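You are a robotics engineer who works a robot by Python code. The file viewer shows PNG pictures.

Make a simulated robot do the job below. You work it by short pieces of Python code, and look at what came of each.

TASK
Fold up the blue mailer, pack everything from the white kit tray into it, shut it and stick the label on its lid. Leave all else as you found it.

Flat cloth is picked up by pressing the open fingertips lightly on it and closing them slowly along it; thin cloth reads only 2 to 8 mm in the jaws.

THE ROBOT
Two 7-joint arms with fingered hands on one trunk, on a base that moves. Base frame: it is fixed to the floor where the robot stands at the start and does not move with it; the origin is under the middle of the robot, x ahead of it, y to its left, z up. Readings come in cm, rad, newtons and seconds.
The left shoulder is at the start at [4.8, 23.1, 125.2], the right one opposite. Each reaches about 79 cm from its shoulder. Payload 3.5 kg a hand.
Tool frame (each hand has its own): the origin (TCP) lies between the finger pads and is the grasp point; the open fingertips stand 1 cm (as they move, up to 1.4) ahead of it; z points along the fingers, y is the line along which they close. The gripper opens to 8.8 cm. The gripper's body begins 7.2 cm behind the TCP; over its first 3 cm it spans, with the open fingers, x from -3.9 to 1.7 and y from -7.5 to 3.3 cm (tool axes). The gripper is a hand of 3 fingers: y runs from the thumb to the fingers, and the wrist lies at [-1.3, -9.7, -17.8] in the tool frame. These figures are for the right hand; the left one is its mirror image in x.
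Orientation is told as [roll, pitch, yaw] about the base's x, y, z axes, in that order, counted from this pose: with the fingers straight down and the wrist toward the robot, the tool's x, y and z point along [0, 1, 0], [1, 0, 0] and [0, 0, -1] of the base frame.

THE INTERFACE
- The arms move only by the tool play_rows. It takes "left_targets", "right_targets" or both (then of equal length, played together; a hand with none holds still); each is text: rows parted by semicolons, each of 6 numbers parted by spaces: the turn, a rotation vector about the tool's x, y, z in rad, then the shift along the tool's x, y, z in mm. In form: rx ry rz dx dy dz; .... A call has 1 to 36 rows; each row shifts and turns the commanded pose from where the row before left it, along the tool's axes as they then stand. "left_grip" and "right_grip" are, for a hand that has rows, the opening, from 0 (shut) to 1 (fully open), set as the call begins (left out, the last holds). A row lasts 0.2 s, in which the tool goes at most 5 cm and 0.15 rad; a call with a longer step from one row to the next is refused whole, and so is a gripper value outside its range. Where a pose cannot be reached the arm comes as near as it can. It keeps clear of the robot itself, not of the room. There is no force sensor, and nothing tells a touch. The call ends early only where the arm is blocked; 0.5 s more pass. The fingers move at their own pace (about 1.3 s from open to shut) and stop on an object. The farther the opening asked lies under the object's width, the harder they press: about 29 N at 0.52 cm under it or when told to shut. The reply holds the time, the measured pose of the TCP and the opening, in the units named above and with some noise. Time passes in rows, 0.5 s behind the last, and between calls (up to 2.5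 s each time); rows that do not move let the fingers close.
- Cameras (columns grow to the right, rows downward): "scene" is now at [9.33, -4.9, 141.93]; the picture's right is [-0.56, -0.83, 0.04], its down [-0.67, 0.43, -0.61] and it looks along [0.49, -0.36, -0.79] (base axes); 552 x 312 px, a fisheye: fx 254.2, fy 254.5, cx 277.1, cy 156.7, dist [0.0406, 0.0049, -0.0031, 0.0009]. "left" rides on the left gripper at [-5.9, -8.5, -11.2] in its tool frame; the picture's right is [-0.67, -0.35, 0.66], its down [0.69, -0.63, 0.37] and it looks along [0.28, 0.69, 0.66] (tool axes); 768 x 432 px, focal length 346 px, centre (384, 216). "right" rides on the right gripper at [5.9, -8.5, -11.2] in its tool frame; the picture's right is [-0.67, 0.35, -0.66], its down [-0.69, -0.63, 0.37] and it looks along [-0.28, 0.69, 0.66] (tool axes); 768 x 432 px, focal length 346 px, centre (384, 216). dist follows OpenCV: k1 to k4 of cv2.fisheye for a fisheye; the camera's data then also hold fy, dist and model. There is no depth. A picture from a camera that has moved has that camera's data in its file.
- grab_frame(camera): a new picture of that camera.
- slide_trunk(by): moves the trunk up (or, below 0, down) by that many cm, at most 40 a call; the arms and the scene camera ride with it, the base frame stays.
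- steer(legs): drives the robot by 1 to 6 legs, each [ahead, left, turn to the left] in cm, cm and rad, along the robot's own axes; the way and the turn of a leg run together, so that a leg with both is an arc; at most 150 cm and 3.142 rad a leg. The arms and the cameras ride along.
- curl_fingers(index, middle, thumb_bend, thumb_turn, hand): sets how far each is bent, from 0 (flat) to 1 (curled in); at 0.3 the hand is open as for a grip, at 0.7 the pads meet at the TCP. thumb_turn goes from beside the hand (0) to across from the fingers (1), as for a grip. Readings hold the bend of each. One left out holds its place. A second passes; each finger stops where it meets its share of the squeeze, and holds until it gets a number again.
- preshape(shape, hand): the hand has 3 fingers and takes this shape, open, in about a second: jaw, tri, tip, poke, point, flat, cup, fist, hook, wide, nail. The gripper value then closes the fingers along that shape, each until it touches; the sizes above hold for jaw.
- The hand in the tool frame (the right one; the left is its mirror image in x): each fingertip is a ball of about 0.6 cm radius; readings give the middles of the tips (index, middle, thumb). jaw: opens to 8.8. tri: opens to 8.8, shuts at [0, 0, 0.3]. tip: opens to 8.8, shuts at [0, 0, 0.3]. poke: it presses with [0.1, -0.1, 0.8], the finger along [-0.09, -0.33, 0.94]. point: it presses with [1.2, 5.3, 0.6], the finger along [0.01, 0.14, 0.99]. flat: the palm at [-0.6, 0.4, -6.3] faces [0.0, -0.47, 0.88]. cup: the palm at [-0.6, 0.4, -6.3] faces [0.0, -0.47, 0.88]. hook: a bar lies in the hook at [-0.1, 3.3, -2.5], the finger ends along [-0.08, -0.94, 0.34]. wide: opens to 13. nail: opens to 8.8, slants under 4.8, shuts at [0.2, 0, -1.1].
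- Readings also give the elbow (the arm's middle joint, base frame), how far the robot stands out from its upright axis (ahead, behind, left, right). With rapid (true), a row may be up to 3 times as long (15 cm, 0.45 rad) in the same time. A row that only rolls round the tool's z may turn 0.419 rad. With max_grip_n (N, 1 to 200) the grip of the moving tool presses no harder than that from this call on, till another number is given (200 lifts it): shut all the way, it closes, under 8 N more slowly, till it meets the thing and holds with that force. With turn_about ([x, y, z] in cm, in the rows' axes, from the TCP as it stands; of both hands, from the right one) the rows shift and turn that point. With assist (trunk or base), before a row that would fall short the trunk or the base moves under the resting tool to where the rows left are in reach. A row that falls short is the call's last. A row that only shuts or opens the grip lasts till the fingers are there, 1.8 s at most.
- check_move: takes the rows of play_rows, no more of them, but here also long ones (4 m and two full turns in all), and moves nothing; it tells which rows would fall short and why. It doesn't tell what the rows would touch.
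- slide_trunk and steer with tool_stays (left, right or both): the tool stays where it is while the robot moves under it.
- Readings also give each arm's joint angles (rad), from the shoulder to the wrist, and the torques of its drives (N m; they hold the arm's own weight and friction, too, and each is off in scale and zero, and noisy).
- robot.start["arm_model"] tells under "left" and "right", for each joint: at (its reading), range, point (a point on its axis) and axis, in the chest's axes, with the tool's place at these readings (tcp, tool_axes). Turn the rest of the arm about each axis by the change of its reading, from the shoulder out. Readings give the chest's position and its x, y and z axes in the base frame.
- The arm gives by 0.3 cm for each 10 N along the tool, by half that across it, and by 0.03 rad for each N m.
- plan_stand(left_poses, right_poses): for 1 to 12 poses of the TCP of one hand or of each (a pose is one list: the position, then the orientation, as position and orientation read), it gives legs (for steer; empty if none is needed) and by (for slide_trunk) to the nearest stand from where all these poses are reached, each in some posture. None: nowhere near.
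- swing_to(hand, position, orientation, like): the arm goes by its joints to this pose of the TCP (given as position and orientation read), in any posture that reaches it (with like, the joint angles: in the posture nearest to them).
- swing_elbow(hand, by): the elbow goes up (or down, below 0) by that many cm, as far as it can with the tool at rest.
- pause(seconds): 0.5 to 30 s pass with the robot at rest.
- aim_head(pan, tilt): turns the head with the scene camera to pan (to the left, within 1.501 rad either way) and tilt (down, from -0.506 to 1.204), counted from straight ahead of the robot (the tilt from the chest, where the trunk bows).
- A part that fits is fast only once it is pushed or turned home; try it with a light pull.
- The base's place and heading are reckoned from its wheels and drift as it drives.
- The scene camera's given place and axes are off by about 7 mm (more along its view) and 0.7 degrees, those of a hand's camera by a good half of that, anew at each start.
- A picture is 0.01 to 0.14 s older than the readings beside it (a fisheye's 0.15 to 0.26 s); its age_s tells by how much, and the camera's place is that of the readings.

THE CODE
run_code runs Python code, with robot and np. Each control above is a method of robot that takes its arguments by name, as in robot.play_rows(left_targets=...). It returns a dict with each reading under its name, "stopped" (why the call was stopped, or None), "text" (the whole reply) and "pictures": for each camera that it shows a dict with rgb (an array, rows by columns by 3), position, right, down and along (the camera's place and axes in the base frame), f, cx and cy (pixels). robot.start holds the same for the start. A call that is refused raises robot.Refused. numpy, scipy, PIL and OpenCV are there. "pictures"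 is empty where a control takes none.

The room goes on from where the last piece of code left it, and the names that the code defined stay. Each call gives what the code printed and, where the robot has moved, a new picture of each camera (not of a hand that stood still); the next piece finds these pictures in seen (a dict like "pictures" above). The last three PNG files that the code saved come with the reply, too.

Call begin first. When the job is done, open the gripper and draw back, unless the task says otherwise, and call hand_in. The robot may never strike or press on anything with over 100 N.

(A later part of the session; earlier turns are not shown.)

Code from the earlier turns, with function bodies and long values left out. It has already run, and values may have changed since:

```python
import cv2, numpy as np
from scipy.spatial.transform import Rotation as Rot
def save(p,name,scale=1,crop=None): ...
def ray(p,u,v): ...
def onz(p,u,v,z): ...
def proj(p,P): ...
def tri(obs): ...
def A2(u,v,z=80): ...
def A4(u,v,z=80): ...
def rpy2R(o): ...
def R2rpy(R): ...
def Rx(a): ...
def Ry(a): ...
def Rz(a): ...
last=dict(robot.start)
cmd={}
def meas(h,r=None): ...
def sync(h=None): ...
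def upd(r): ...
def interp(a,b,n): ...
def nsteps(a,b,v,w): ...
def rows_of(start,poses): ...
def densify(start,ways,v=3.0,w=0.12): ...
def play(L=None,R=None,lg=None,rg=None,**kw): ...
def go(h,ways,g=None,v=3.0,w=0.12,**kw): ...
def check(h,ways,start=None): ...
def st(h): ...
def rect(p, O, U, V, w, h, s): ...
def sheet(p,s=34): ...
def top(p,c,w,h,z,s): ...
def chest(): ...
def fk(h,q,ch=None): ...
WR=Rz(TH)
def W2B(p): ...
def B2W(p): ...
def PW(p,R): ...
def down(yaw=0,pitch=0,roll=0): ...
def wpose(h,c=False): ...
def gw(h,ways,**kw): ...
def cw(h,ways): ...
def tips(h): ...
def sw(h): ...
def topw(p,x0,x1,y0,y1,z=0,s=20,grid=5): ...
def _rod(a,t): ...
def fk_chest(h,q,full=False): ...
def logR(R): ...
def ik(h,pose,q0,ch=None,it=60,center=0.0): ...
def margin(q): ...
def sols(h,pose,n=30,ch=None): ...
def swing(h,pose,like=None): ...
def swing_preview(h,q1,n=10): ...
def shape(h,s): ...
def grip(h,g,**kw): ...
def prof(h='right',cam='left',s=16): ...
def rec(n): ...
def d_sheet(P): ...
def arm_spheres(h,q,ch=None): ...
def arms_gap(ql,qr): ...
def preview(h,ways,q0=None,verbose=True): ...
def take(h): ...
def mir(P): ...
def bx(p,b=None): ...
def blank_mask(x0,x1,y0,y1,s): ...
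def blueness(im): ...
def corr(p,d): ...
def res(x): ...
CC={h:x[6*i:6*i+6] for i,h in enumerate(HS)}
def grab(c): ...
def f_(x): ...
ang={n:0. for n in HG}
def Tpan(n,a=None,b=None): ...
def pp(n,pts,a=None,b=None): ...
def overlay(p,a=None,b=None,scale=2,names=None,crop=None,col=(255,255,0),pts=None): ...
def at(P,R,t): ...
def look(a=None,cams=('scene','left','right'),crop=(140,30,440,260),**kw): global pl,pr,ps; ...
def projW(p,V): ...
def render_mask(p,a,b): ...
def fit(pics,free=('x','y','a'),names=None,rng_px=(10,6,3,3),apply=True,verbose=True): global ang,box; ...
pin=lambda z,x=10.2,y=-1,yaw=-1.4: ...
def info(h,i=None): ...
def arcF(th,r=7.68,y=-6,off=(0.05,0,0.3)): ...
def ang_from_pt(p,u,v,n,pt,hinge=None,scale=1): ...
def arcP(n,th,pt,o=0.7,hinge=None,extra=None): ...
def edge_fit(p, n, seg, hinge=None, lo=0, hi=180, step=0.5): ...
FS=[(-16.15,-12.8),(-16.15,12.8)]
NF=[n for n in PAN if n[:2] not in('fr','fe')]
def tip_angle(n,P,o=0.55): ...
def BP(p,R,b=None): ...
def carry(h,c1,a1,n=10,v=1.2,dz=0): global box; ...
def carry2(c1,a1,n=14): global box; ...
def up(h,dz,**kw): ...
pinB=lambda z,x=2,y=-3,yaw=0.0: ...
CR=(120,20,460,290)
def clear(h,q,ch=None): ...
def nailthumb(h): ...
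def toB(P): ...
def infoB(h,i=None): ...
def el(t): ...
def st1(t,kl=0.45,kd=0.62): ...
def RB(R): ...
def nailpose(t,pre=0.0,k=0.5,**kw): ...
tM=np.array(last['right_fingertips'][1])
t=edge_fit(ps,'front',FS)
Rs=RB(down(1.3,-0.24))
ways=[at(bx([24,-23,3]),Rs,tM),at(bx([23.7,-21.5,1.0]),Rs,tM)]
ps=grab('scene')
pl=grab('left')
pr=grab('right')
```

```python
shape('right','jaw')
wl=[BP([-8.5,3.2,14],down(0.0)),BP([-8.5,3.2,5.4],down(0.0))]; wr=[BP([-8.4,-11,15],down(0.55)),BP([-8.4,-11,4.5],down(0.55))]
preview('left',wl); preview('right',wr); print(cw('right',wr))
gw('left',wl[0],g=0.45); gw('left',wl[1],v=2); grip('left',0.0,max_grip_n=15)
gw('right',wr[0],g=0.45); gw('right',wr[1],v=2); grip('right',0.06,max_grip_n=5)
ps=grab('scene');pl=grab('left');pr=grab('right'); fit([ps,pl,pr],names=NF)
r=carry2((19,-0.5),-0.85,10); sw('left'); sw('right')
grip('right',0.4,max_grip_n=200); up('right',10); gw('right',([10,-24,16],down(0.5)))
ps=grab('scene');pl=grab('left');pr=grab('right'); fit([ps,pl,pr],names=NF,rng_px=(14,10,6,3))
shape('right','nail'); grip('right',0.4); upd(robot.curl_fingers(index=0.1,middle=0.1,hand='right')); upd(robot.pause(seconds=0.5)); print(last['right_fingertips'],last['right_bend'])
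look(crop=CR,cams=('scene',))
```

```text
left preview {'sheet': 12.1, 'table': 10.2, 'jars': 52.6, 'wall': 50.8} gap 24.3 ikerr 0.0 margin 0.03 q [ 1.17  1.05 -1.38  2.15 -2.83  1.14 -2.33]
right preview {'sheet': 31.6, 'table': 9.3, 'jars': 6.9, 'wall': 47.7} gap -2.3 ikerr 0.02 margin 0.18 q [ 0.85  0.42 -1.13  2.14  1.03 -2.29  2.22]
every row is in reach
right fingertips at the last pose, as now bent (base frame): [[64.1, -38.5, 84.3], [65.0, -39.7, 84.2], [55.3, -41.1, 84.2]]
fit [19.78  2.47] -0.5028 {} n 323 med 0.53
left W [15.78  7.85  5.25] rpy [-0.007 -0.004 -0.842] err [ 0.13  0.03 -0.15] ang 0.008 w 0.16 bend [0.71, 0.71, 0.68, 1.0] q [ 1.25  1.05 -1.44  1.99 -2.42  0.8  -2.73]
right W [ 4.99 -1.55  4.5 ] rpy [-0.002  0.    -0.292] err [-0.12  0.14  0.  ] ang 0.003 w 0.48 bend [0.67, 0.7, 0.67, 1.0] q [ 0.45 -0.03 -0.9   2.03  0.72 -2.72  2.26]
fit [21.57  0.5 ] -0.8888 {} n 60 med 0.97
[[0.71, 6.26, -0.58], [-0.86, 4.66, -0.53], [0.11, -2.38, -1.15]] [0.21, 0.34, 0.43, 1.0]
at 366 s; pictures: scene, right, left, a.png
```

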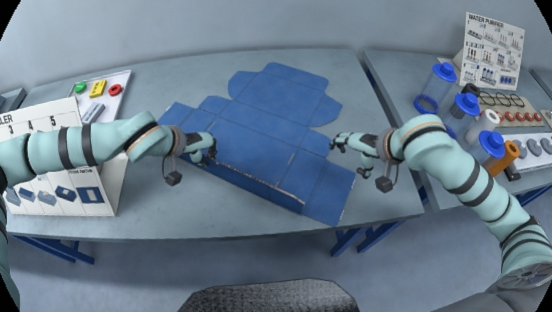

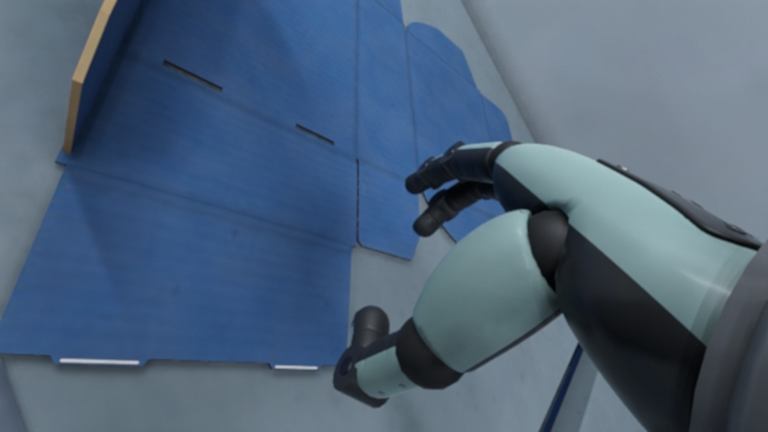

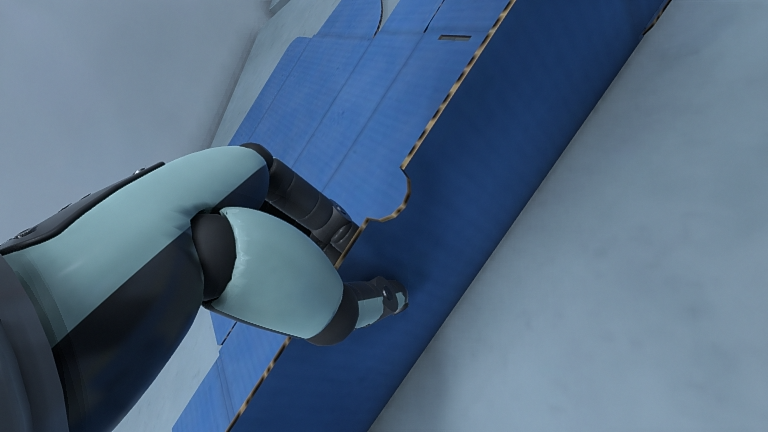

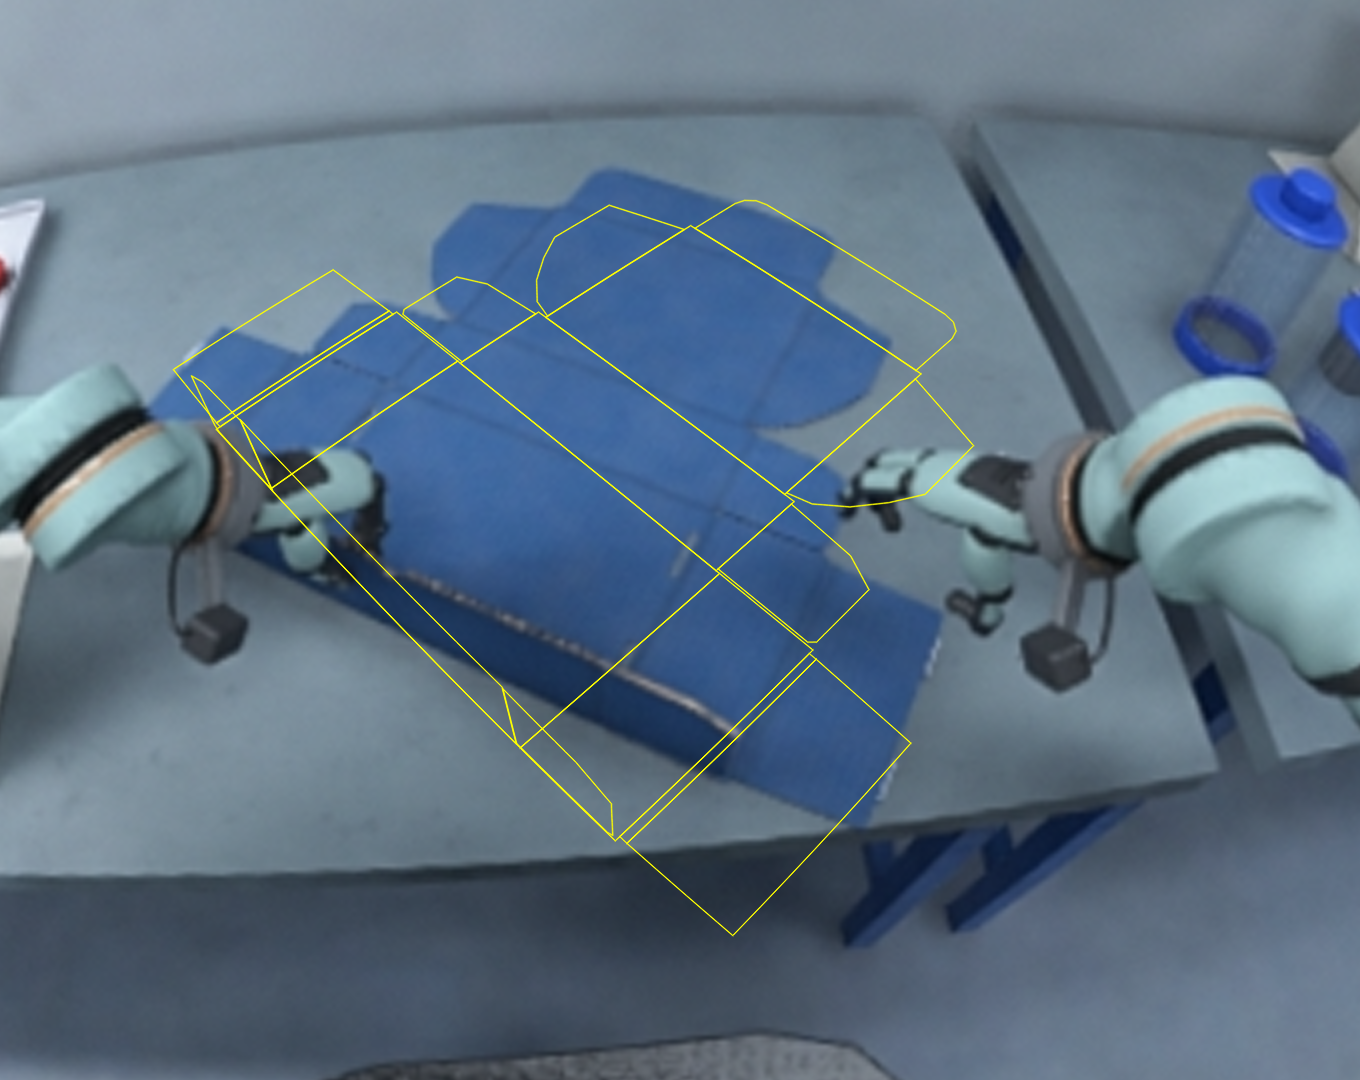

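```python
box=dict(c=np.array([21.3,0.8]),a=-0.55)
ps=grab('scene');pl=grab('left');pr=grab('right'); fit([ps],names=NF,rng_px=(20,14,8,4)); fit([ps,pl,pr],names=NF); print(edge_fit(ps,'front',FS),edge_fit(pl,'front',FS))
upd(robot.pause(seconds=0.5)); print(last['right_fingertips'],last['right_bend']); tT=np.array(last['right_fingertips'][2])
def shifted(dx=0,dy=0,dz=0):
    c,C=chest(); return c+WR@np.array([dx,dy,dz]),C
def reach(h,pose,ch=None,q0=None):
    q,ep,er,pts=ik(h,PW(*pose),q0 if q0 is not None else last[h+'_joint angles'],ch,it=80,center=0.05)
    return 'err %.2f m %.2f'%(ep,margin(q)),q.round(2),{k:float(v) for k,v in clear(h,q,ch).items()}
for dx in (0,5):
    ch=shifted(dx)
    print(reach('right',at(bx([24,-17,1.3]),RB(down(1.25,-0.35)),tT),ch))
    print(reach('right',at(bx([12.4,-9,5.3]),RB(down(2.0,-0.1)),tM),ch))
    print(reach('right',at(bx([4.5,-6,5.5]),RB(down(1.9,0.1)),tM),ch))
```

```text
fit [21.14  0.66] -0.5559 {} n 217 med 0.17
fit [21.07  0.62] -0.5546 {} n 399 med 0.45
(np.float64(92.5), 0.061) (np.float64(166.0), 0.082)
[[0.73, 7.21, -1.12], [-0.89, 5.66, -0.34], [0.11, -2.38, -1.15]] [0.1, 0.25, 0.41, 1.0]
('err 0.00 m 1.01', array([ 0.76,  0.61, -0.41,  1.06,  1.62, -0.81, -0.58]), {'sheet': 59.6, 'table': 5.8, 'jars': 11.4, 'wall': 35.0})
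('err 0.00 m 0.87', array([ 0.83,  0.64, -0.44,  1.16,  1.99, -1.59, -0.72]), {'sheet': 53.8, 'table': 7.8, 'jars': 10.6, 'wall': 40.7})
('err 0.00 m 0.89', array([ 0.92,  0.8 , -0.82,  1.63,  1.77, -1.37, -0.17]), {'sheet': 44.9, 'table': 9.4, 'jars': 8.4, 'wall': 47.1})
('err 0.00 m 1.15', array([ 0.63,  0.77, -0.53,  1.36,  1.54, -0.69, -0.38]), {'sheet': 59.6, 'table': 5.8, 'jars': 6.7, 'wall': 35.0})
('err 0.00 m 0.86', array([ 0.7 ,  0.79, -0.51,  1.45,  2.  , -1.47, -0.64]), {'sheet': 53.8, 'table': 7.8, 'jars': 6.2, 'wall': 40.7})
('err 0.00 m 0.66', array([ 0.85,  0.9 , -0.85,  1.85,  1.7 , -1.32, -0.04]), {'sheet': 44.9, 'table': 9.4, 'jars': 5.3, 'wall': 47.1})
at 367 s; pictures: scene, right
```

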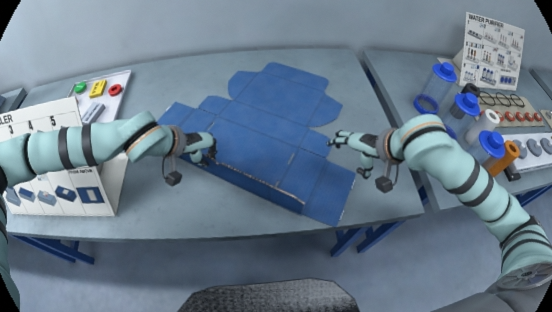

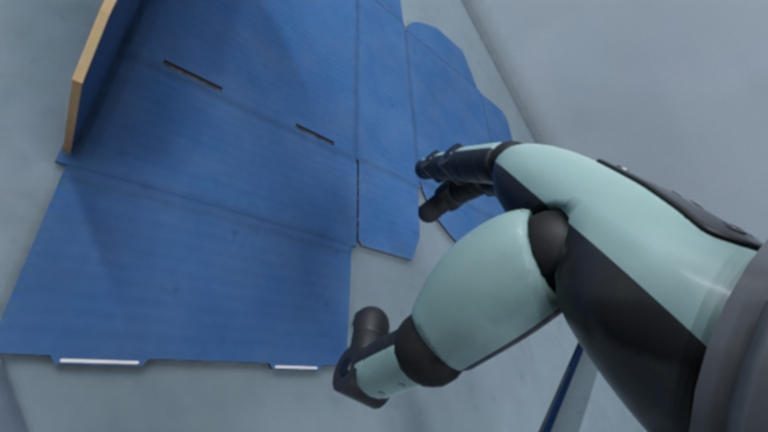

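```python
upd(robot.curl_fingers(index=0.0,middle=0.0,hand='right')); upd(robot.pause(seconds=1.5)); print(last['right_fingertips'],last['right_bend']); tT=np.array(last['right_fingertips'][2])
p,R=wpose('left',True); gw('left',(p,RB(down(0))),w=0.06)
ps=grab('scene');pl=grab('left');pr=grab('right'); fit([ps,pl,pr],names=NF)
Rs=RB(down(1.4,-0.38))
ways=[at(bx([25,-23,8]),Rs,tT),at(bx([25,-21.5,1.15]),Rs,tT)]
preview('right',ways); gw('right',ways,v=2); infoB('right')
p0=toB(wpose('left',True)[0]); print(p0)
gw('left',[BP(p0+[0.9,0,5.4],down(0,0.11)),BP(p0+[2.4,0,10.6],down(0,0.22))],v=1.2); sw('left')
look(crop=CR,cams=('scene','right'),names=[])
```

```text
[[0.96, 8.14, -2.1], [-0.87, 8.89, -1.69], [0.11, -2.38, -1.15]] [0.0, 0.01, 0.38, 1.0]
fit [20.95  0.83] -0.5627 {} n 378 med 0.45
right preview {'sheet': 55.7, 'table': 5.6, 'jars': 7.5, 'wall': 37.1} gap 28.8 ikerr 0.02 margin 0.27 q [ 0.71  0.58 -0.16  0.99  1.8  -1.1  -0.84]
STOPPED stopped in row 15 (right hand): the arm was blocked; the commanded pose is now the measured one
time_s: 375.2
left_position: [64.51, -27.55, 85.44]
left_orientation: [-0.001, -0.005, -0.283]
left_gripper_width: 0.0
left_shape: jaw
left_bend: [0.71, 0.71, 0.69, 1.0]
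left_fingertips: [[-0.2, 0.29, 0.19], [0.97, 0.27, 0.3], [0.27, -0.7, 0.16]]
left_joint angles: [1.199, 1.004, -1.384, 2.042, -2.731, 1.061, -2.407]
left_joint torques: [9.71, 3.55, 6.86, 1.25, -0.28, -0.2, 0.08]
left_elbow: [39.92, -1.26, 111.19]
right_position: [90.84, -59.03, 80.13]
right_orientation: [-0.017, -0.309, 1.104]
right_gripper_width: 9.21
right_shape: fingers
right_bend: [0.0, 0.01, 0.4, 1.0]
right_fingertips: [
right errB [0. 0. 0.] tipB [[25.94, -12.59, 4.59], [27.89, -12.1, 4.46], [24.9, -22.43, 0.58]] tq [-6.27, -1.19, -5.75, -7.11, -2.59, -1.32, -0.6]
[-8.212  3.079  5.4  ]
left W [17.57  6.35 15.95] rpy [-0.     0.219 -0.562] err [-0.11 -0.19 -0.05] ang 0.001 w 0.0 bend [0.71, 0.71, 0.69, 1.0] q [ 1.55  0.97 -1.36  1.91 -2.21  1.32 -2.73]
at 378 s; pictures: scene, right, left, a.png, c.png
```

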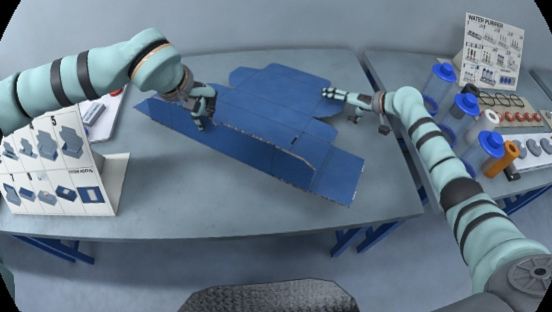

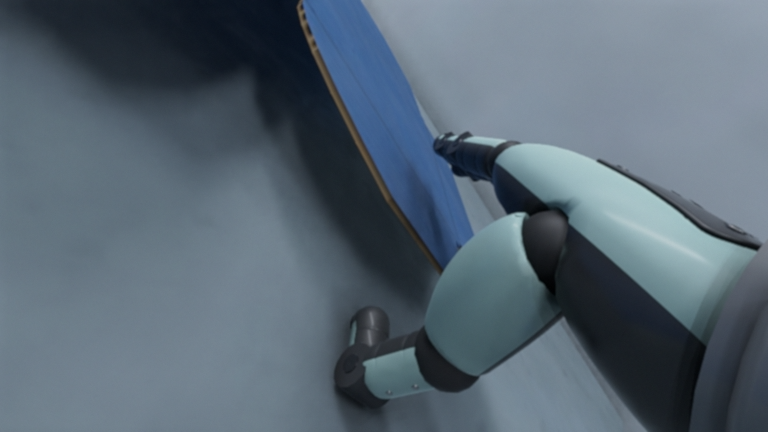

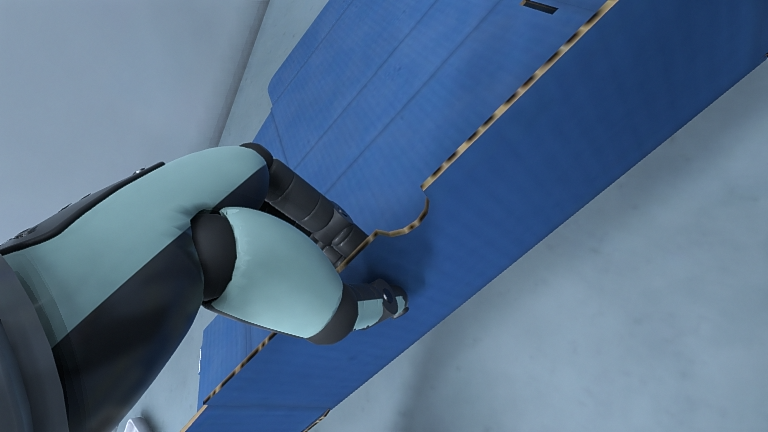

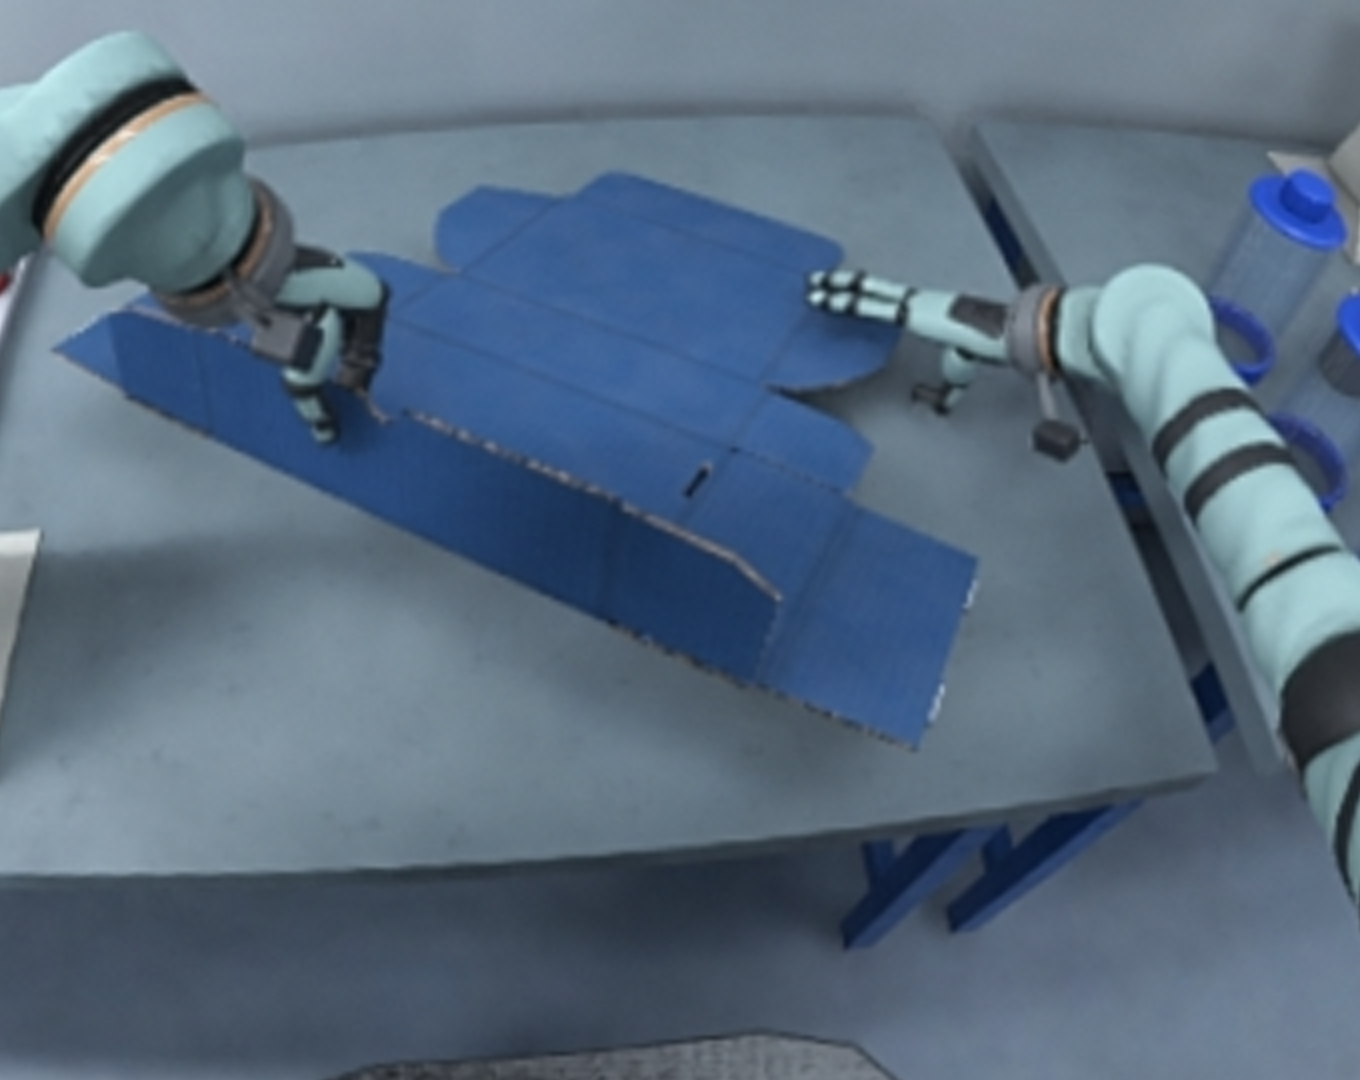

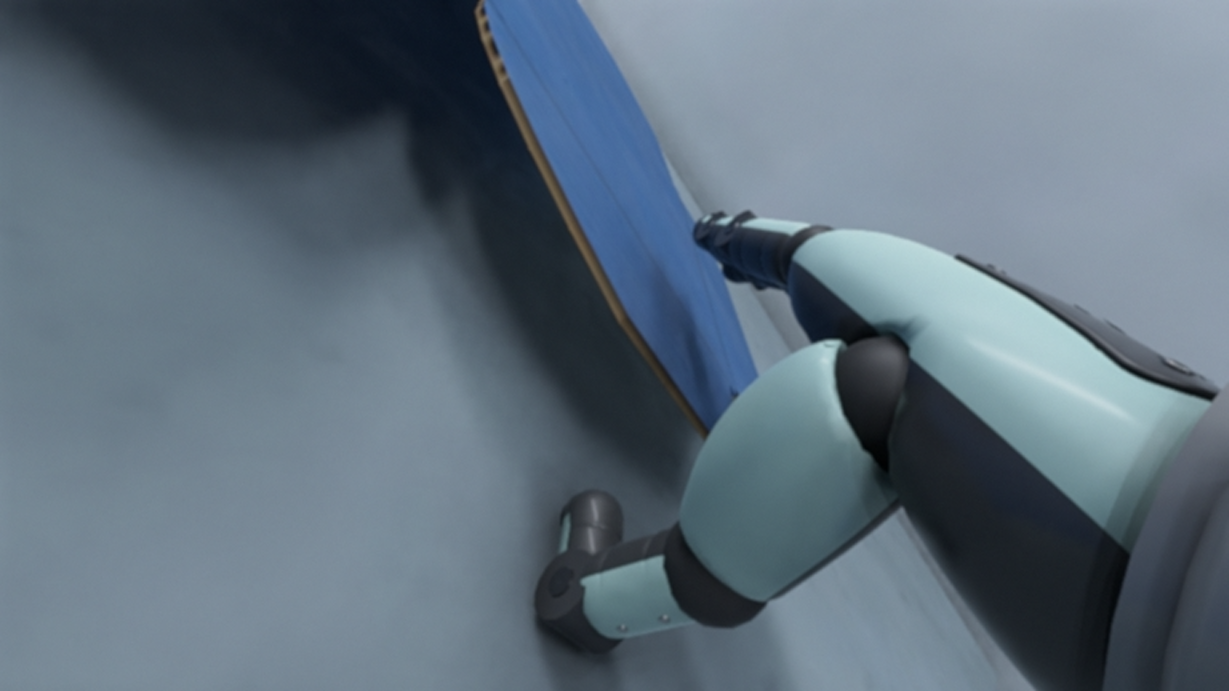

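```python
sw('right'); infoB('right'); print(clear('right',last['right_joint angles']),B2W(last['right_elbow']))
gw('right',at(bx([25,-22,1.8]),Rs,tT),v=0.5); sw('right'); infoB('right'); print(clear('right',last['right_joint angles']),B2W(last['right_elbow']))
pr=grab('right')
# height of the flap's corner, assuming it lies at y=-18.8
for uv in [(625/1.6,322/1.6)]:
    d=ray(seen_pr:=corr(seen['right'],CC['right']),*uv); o=toB(B2W(seen_pr['position'])); dB=(d@WR)@Rz(box['a']); print(o+dB*(-18.8-o[1])/dB[1])
```

```text
right W [ 32.37 -29.67   0.42] rpy [-0.004 -0.346  0.836] err [ 0.28 -0.09  0.29] ang 0.041 w 9.13 bend [0.0, 0.01, 0.38, 1.0] q [ 0.72  0.62 -0.23  0.99  1.83 -1.07 -0.83]
right errB [0.28 0.07 0.29] tipB [[26.17, -12.69, 5.15], [28.12, -12.17, 5.03], [25.31, -22.35, 0.74]] tq [6.16, 5.4, 0.21, 0.83, -0.77, -0.33, -0.07]
{'sheet': np.float64(64.0), 'table': np.float64(5.6), 'jars': np.float64(9.0), 'wall': np.float64(37.3)} [ -5.79  -41.083  17.05 ]
right W [ 32.46 -29.36   1.31] rpy [ 0.02  -0.428  0.839] err [ 0.26 -0.13 -0.3 ] ang 0.052 w 9.13 bend [0.0, 0.01, 0.38, 1.0] q [ 0.7   0.61 -0.18  0.99  1.91 -1.1  -0.89]
right errB [ 0.28  0.03 -0.3 ] tipB [[26.03, -12.8, 6.62], [27.98, -12.26, 6.52], [25.28, -22.03, 1.33]] tq [13.45, 7.38, 3.24, 4.46, 0.39, 0.29, 0.07]
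{'sheet': np.float64(64.2), 'table': np.float64(5.9), 'jars': np.float64(8.1), 'wall': np.float64(37.5)} [ -5.953 -40.778  17.06 ]
[ 23.756 -18.8     3.223]
at 380 s; pictures: scene, right
```

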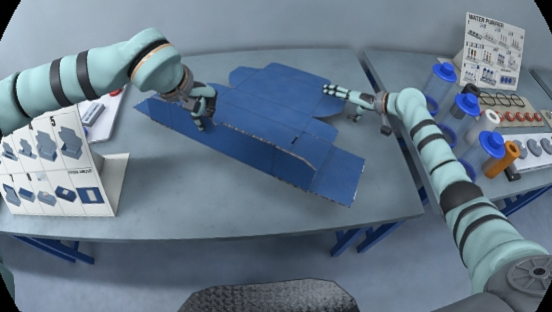

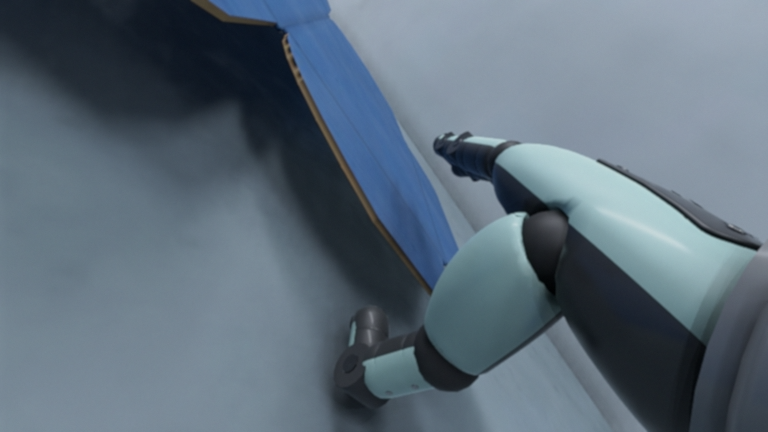

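```python
class Halt(Exception): pass
def play(L=None,R=None,lg=None,rg=None,tol=1.0,**kw):
    n=max(len(L or []),len(R or []))
    if L: L=L+[L[-1]]*(n-len(L))
    if R: R=R+[R[-1]]*(n-len(R))
    for i in range(0,n,36):
        a=dict(kw)
        if L:
            a['left_targets']=rows_of(cmd['left'],L[i:i+36])
            if lg is not None and i==0: a['left_grip']=lg
        if R:
            a['right_targets']=rows_of(cmd['right'],R[i:i+36])
            if rg is not None and i==0: a['right_grip']=rg
        r=upd(robot.play_rows(**a))
        if L: cmd['left']=L[i:i+36][-1]
        if R: cmd['right']=R[i:i+36][-1]
        odd=[l for l in r['text'].split('\n') if l.split(':')[0] not in r and l.strip()]
        if odd: print('NOTE',odd)
        if r['stopped']:
            upd(robot.pause(seconds=0.5))
            if L: sync('left')
            if R: sync('right')
            raise Halt(r['stopped'])
        for h,X in(('left',L),('right',R)):
            if X:
                p,Q=meas(h); e=np.linalg.norm(p-cmd[h][0]); ea=Rot.from_matrix(Q.T@cmd[h][1]).magnitude()
                if e>tol or ea>0.09*tol: sw(h); raise Halt('%s off by %.2f cm %.3f rad'%(h,e,ea))
    return r
def resync(h):
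    ps_=[];Rs_=[]
    for i in range(3):
        upd(robot.pause(seconds=0.5)); p,R=meas(h); ps_.append(p);Rs_.append(R)
    cmd[h]=(np.mean(ps_,0),Rot.from_matrix(np.array(Rs_)).mean().as_matrix())
resync('right')
gw('right',at(bx([25,-21.5,1.5]),Rs,tT),v=0.5); sw('right')
gw('right',at(bx([25,-17.3,1.5]),Rs,tT),v=0.7); infoB('right'); sw('right')
pr=grab('right'); save(pr,'b.png',1.5)
gw('left',[BP(p0+[0.9,0,5.4],down(0,0.11)),BP(p0+[0,0,0.1],down(0,-0.03))],v=1.0)
ps=grab('scene');pl=grab('left');pr=grab('right'); ang.update(back=3,lid=1,dustR=5); fit([ps,pl,pr],free=('x','y','a','back','lid','dustR'),names=NF)
look(crop=CR,cams=('scene','right'))
```

```text
right W [ 32.41 -28.87   1.24] rpy [-0.002 -0.381  0.832] err [-0.06 -0.06 -0.07] ang 0.006 w 9.11 bend [0.0, 0.01, 0.38, 1.0] q [ 0.69  0.62 -0.22  1.06  1.83 -1.05 -0.8 ]
right errB [-0.12 -0.1   0.01] tipB [[25.66, -7.99, 6.31], [27.61, -7.47, 6.21], [24.84, -17.44, 1.46]] tq [14.07, 6.75, 2.93, 4.87, 0.26, 0.45, 0.1]
right W [ 34.56 -25.28   1.32] rpy [-0.002 -0.383  0.834] err [-0.15 -0.02  0.01] ang 0.005 w 9.11 bend [0.0, 0.01, 0.38, 1.0] q [ 0.78  0.55 -0.26  0.96  1.77 -1.01 -0.8 ]
fit [21.21  0.27] -0.5463 {'back': np.float64(9.4), 'lid': np.float64(-4.9), 'dustR': np.float64(2.2)} n 303 med 0.58
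at 387 s; pictures: scene, right, left, b.png, a.png, c.png
```

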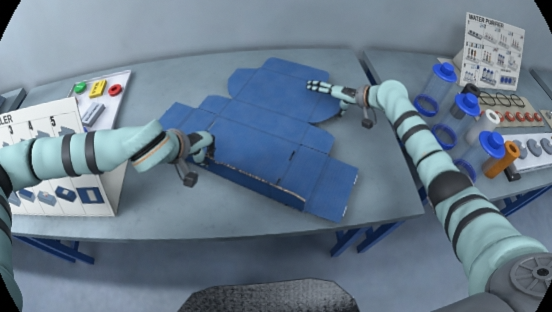

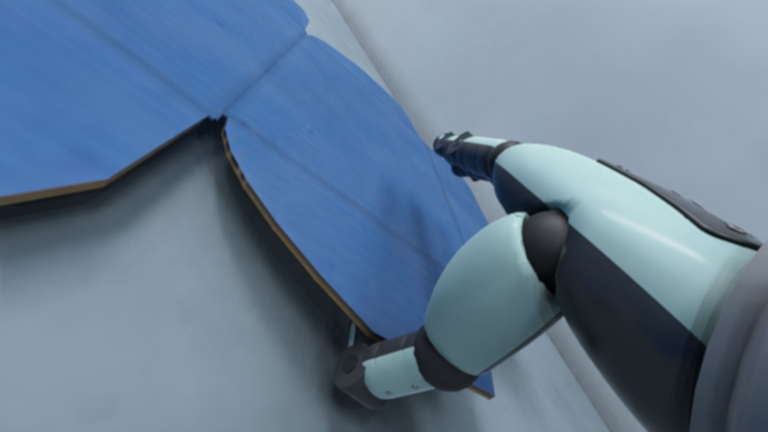

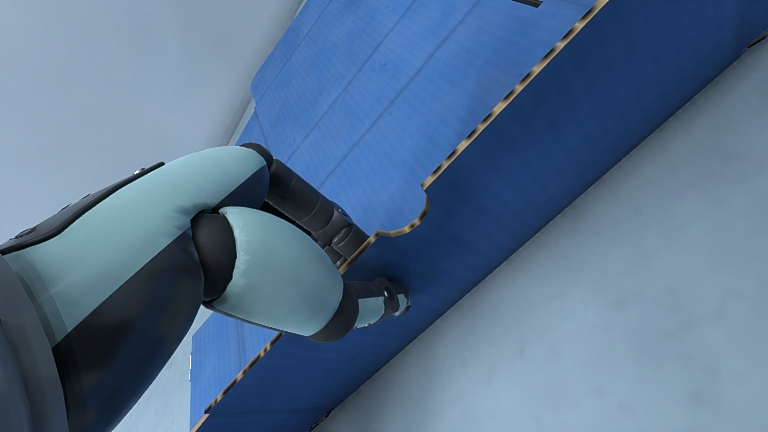

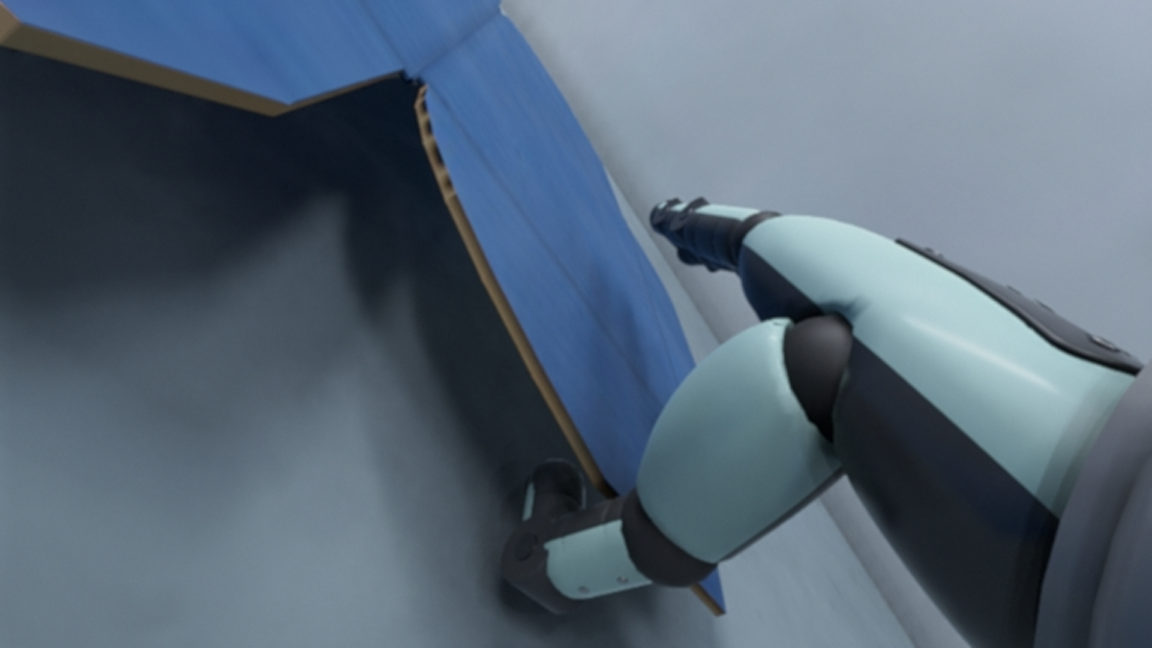

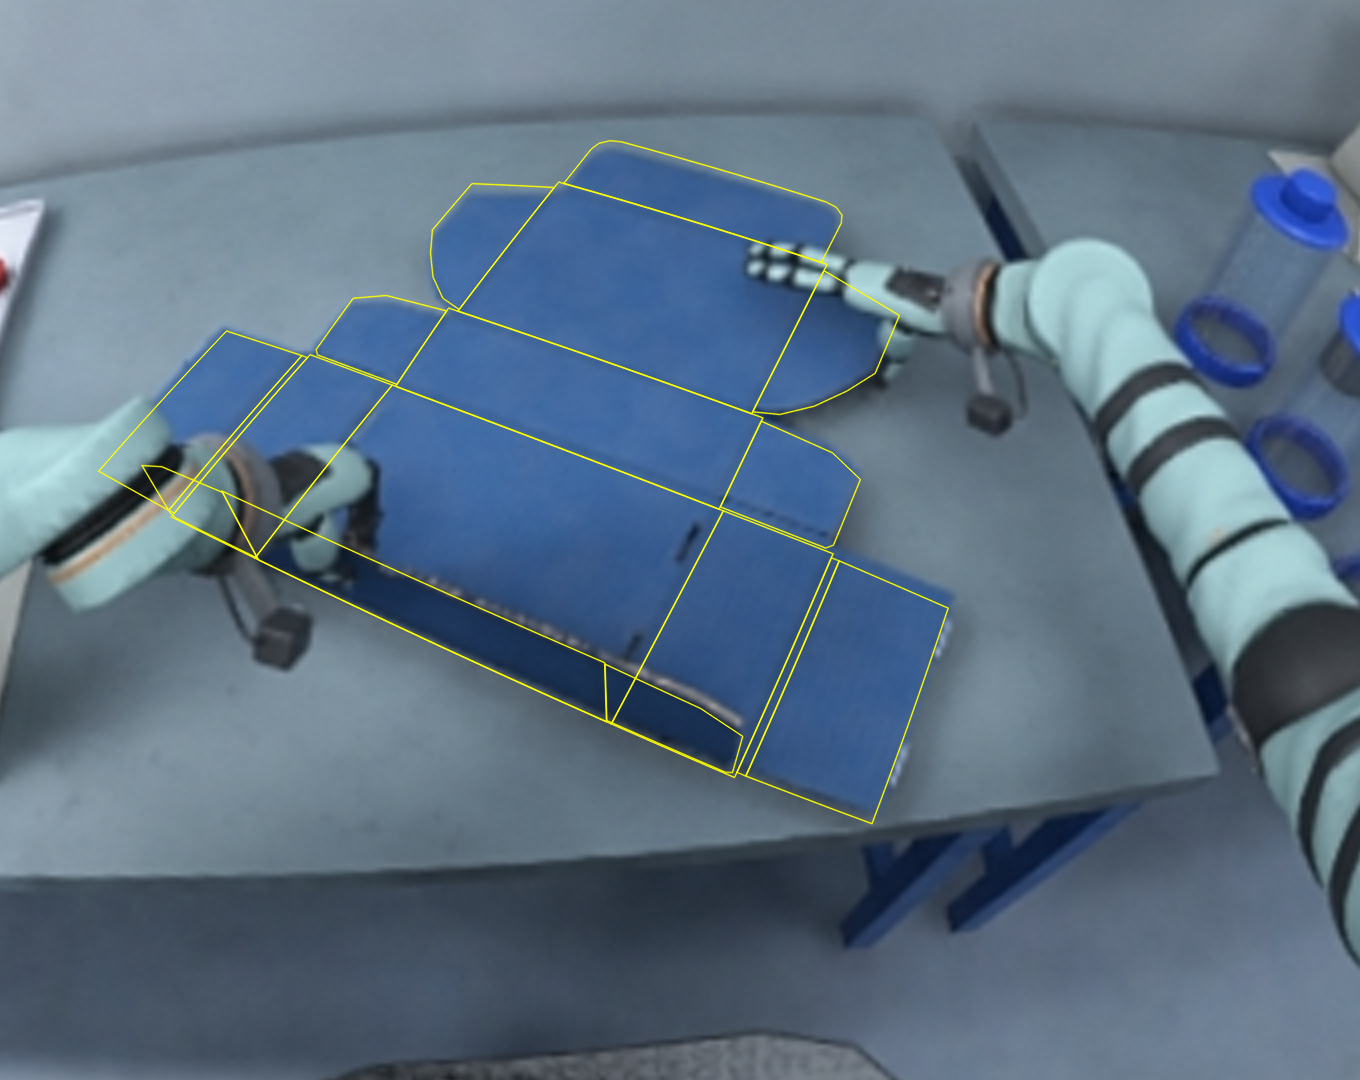

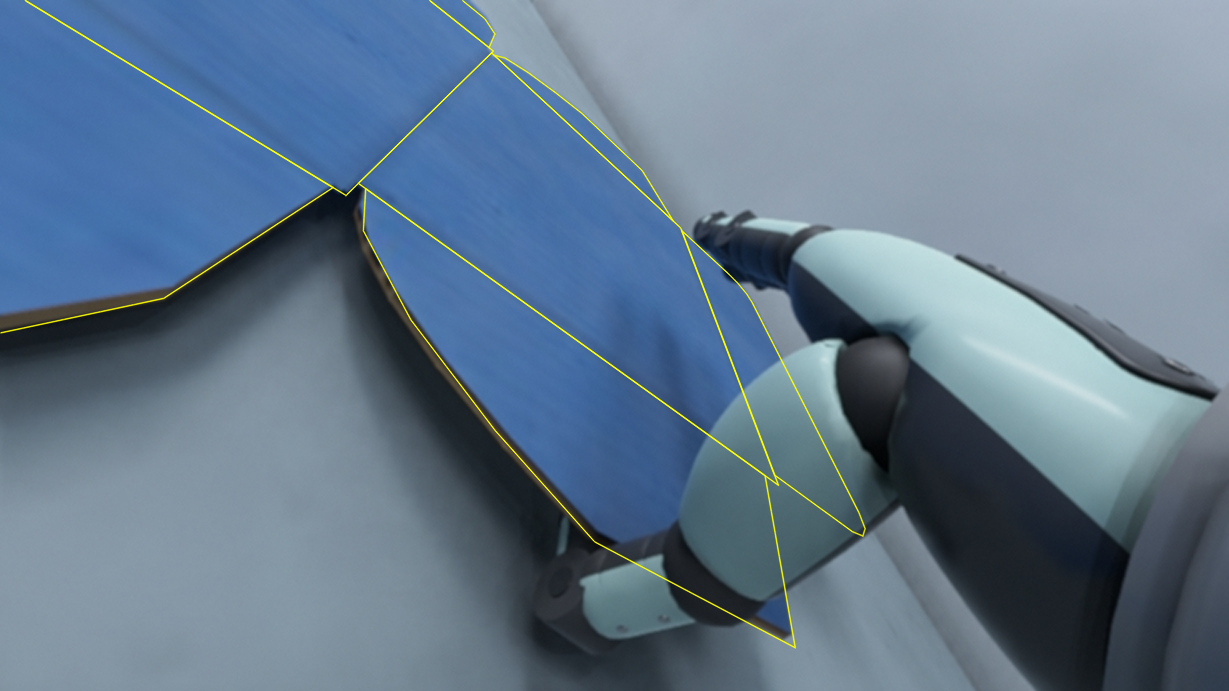

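```python
grip('left',0.45,max_grip_n=200); up('left',8,v=2)
gw('left',[pinB(13.5,1.5,-4),pinB(4,1.5,-4)],v=2.5); gw('left',pinB(0.8,1.5,-4),v=0.6); infoB('left')
ps=grab('scene');pl=grab('left');pr=grab('right'); ang.update(back=4,lid=0,dustR=5); fit([ps,pl,pr],free=('x','y','a','back','lid','dustR'),names=NF); infoB('right',2)
look(crop=CR,cams=('scene','right'))
```

```text
left errB [ 0.16 -0.15  0.45] tipB [[4.09, -4.58, 0.93], [4.22, -3.22, 0.92], [-1.09, -4.16, 1.11]] tq [7.19, 1.36, 0.35, 0.5, 0.57, 0.45, -0.05]
fit [21.4   0.45] -0.5463 {'back': np.float64(4.5), 'lid': np.float64(1.8), 'dustR': np.float64(5.2)} n 309 med 0.3
right errB [-0.19 -0.16  0.01] tipB [23.9, -17.82, 1.46] tq [15.09, 6.49, 3.16, 4.65, 0.35, 0.37, 0.07]
at 394 s; pictures: scene, left, a.png, c.png
```

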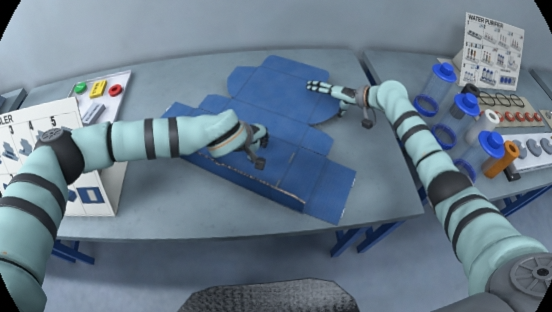

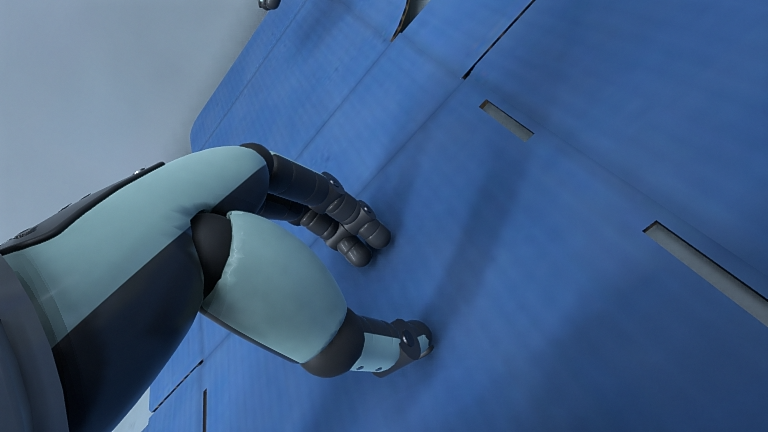

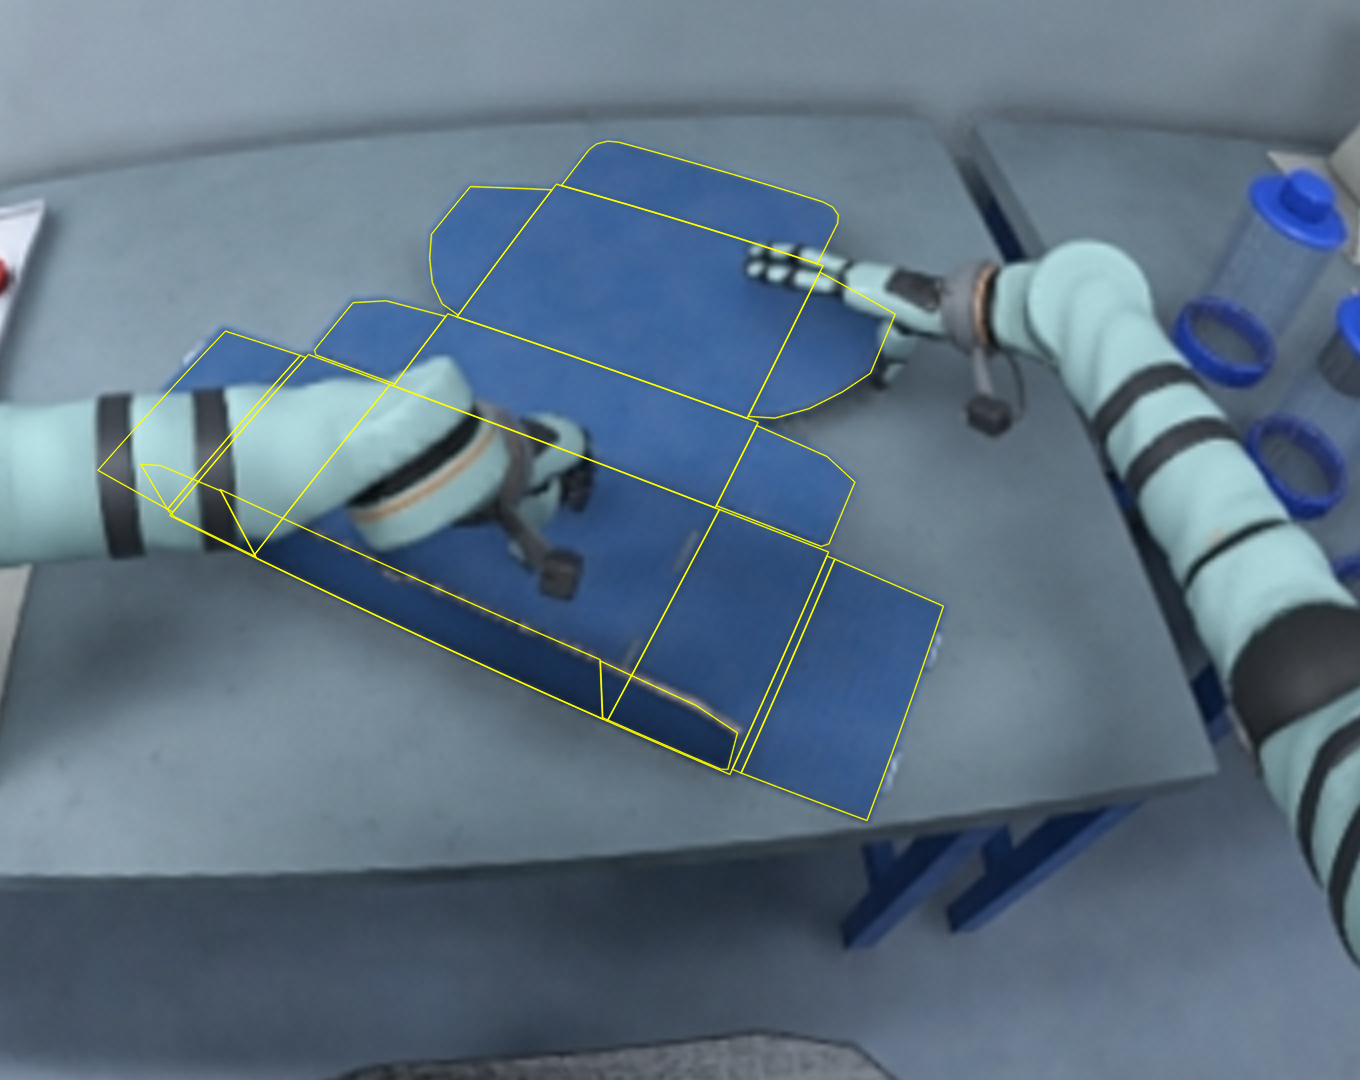

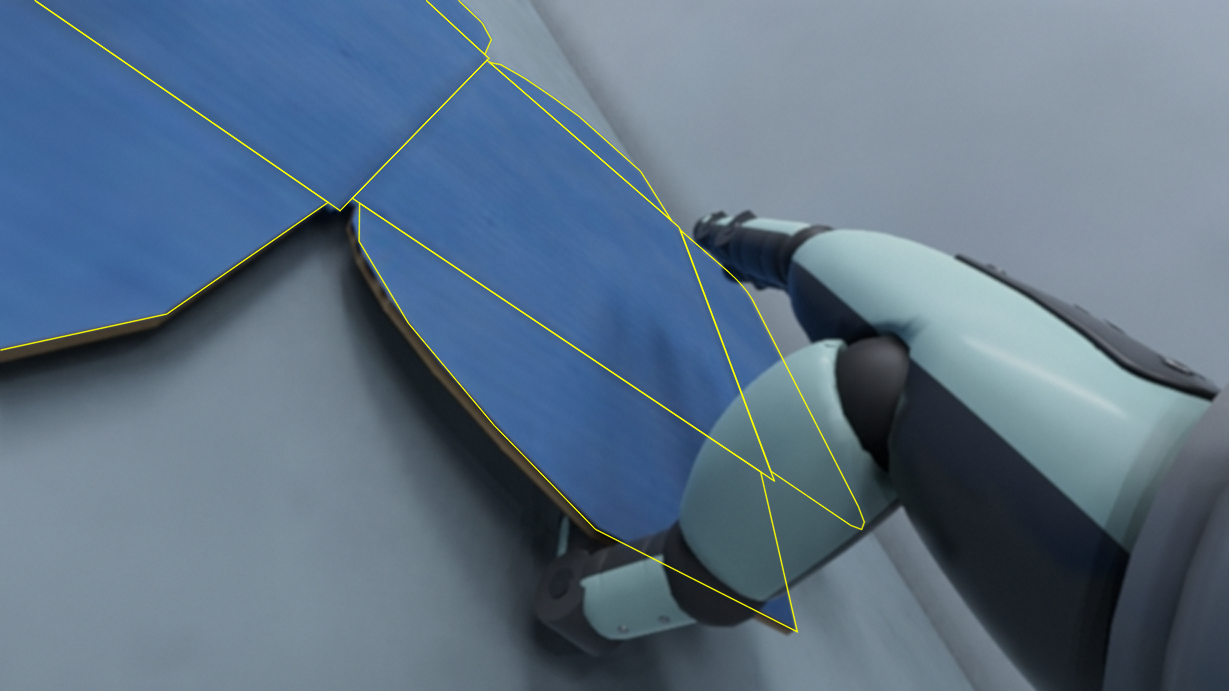

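```python
p,R=wpose('right',True); e0=pp('dustR',[24.4,-18.8,0]); eT=R.T@(e0-p); print(eT)
R0s=Rz(-box['a'])@R
def lift1(t,k=0.55,kl=0.4,kd=0.62,bias=0.15):
    a=st1(t,kl,kd); a['dustR']=a['dustR']-1.5
    R=RB(Ry(-np.radians(k*max(0,t+a['lid']-6)))@R0s)
    return at(pp('dustR',[24.4,-18.8+bias,0],a),R,eT)
ways=[lift1(t) for t in range(8,37,4)]
preview('right',ways+[lift1(t) for t in range(40,85,5)])
gw('right',ways,v=0.9,w=0.06); infoB('right',2); infoB('left')
ang.update(st1(36,0.4)); ps=grab('scene');pl=grab('left');pr=grab('right'); fit([ps,pl,pr],free=('x','y','a','back','lid','dustR'),names=NF,rng_px=(14,10,6,3))
look(crop=(120,0,460,270),cams=('scene','right'))
```

```text
[-0.231 -3.097 -2.348]
right preview {'sheet': 45.6, 'table': 7.3, 'jars': 10.4, 'wall': 35.3} gap 8.9 ikerr 0.0 margin 0.31 q [ 0.32  0.52 -0.33  2.2   0.56 -0.94 -0.29]
right errB [-0.15 -0.29 -0.01] tipB [19.25, -17.5, 11.11] tq [12.83, 6.62, 4.12, 4.94, 0.35, 0.7, 0.12]
left errB [ 0.18 -0.15  0.49] tipB [[4.22, -4.89, 1.0], [4.25, -3.55, 0.95], [-1.13, -4.42, 1.15]] tq [6.63, 2.84, 0.76, 0.48, 0.42, 0.61, -0.07]
fit [21.28  0.41] -0.546 {'back': np.float64(36.1), 'lid': np.float64(6.3), 'dustR': np.float64(23.7)} n 286 med 0.38
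at 398 s; pictures: scene, right, a.png, c.png
```

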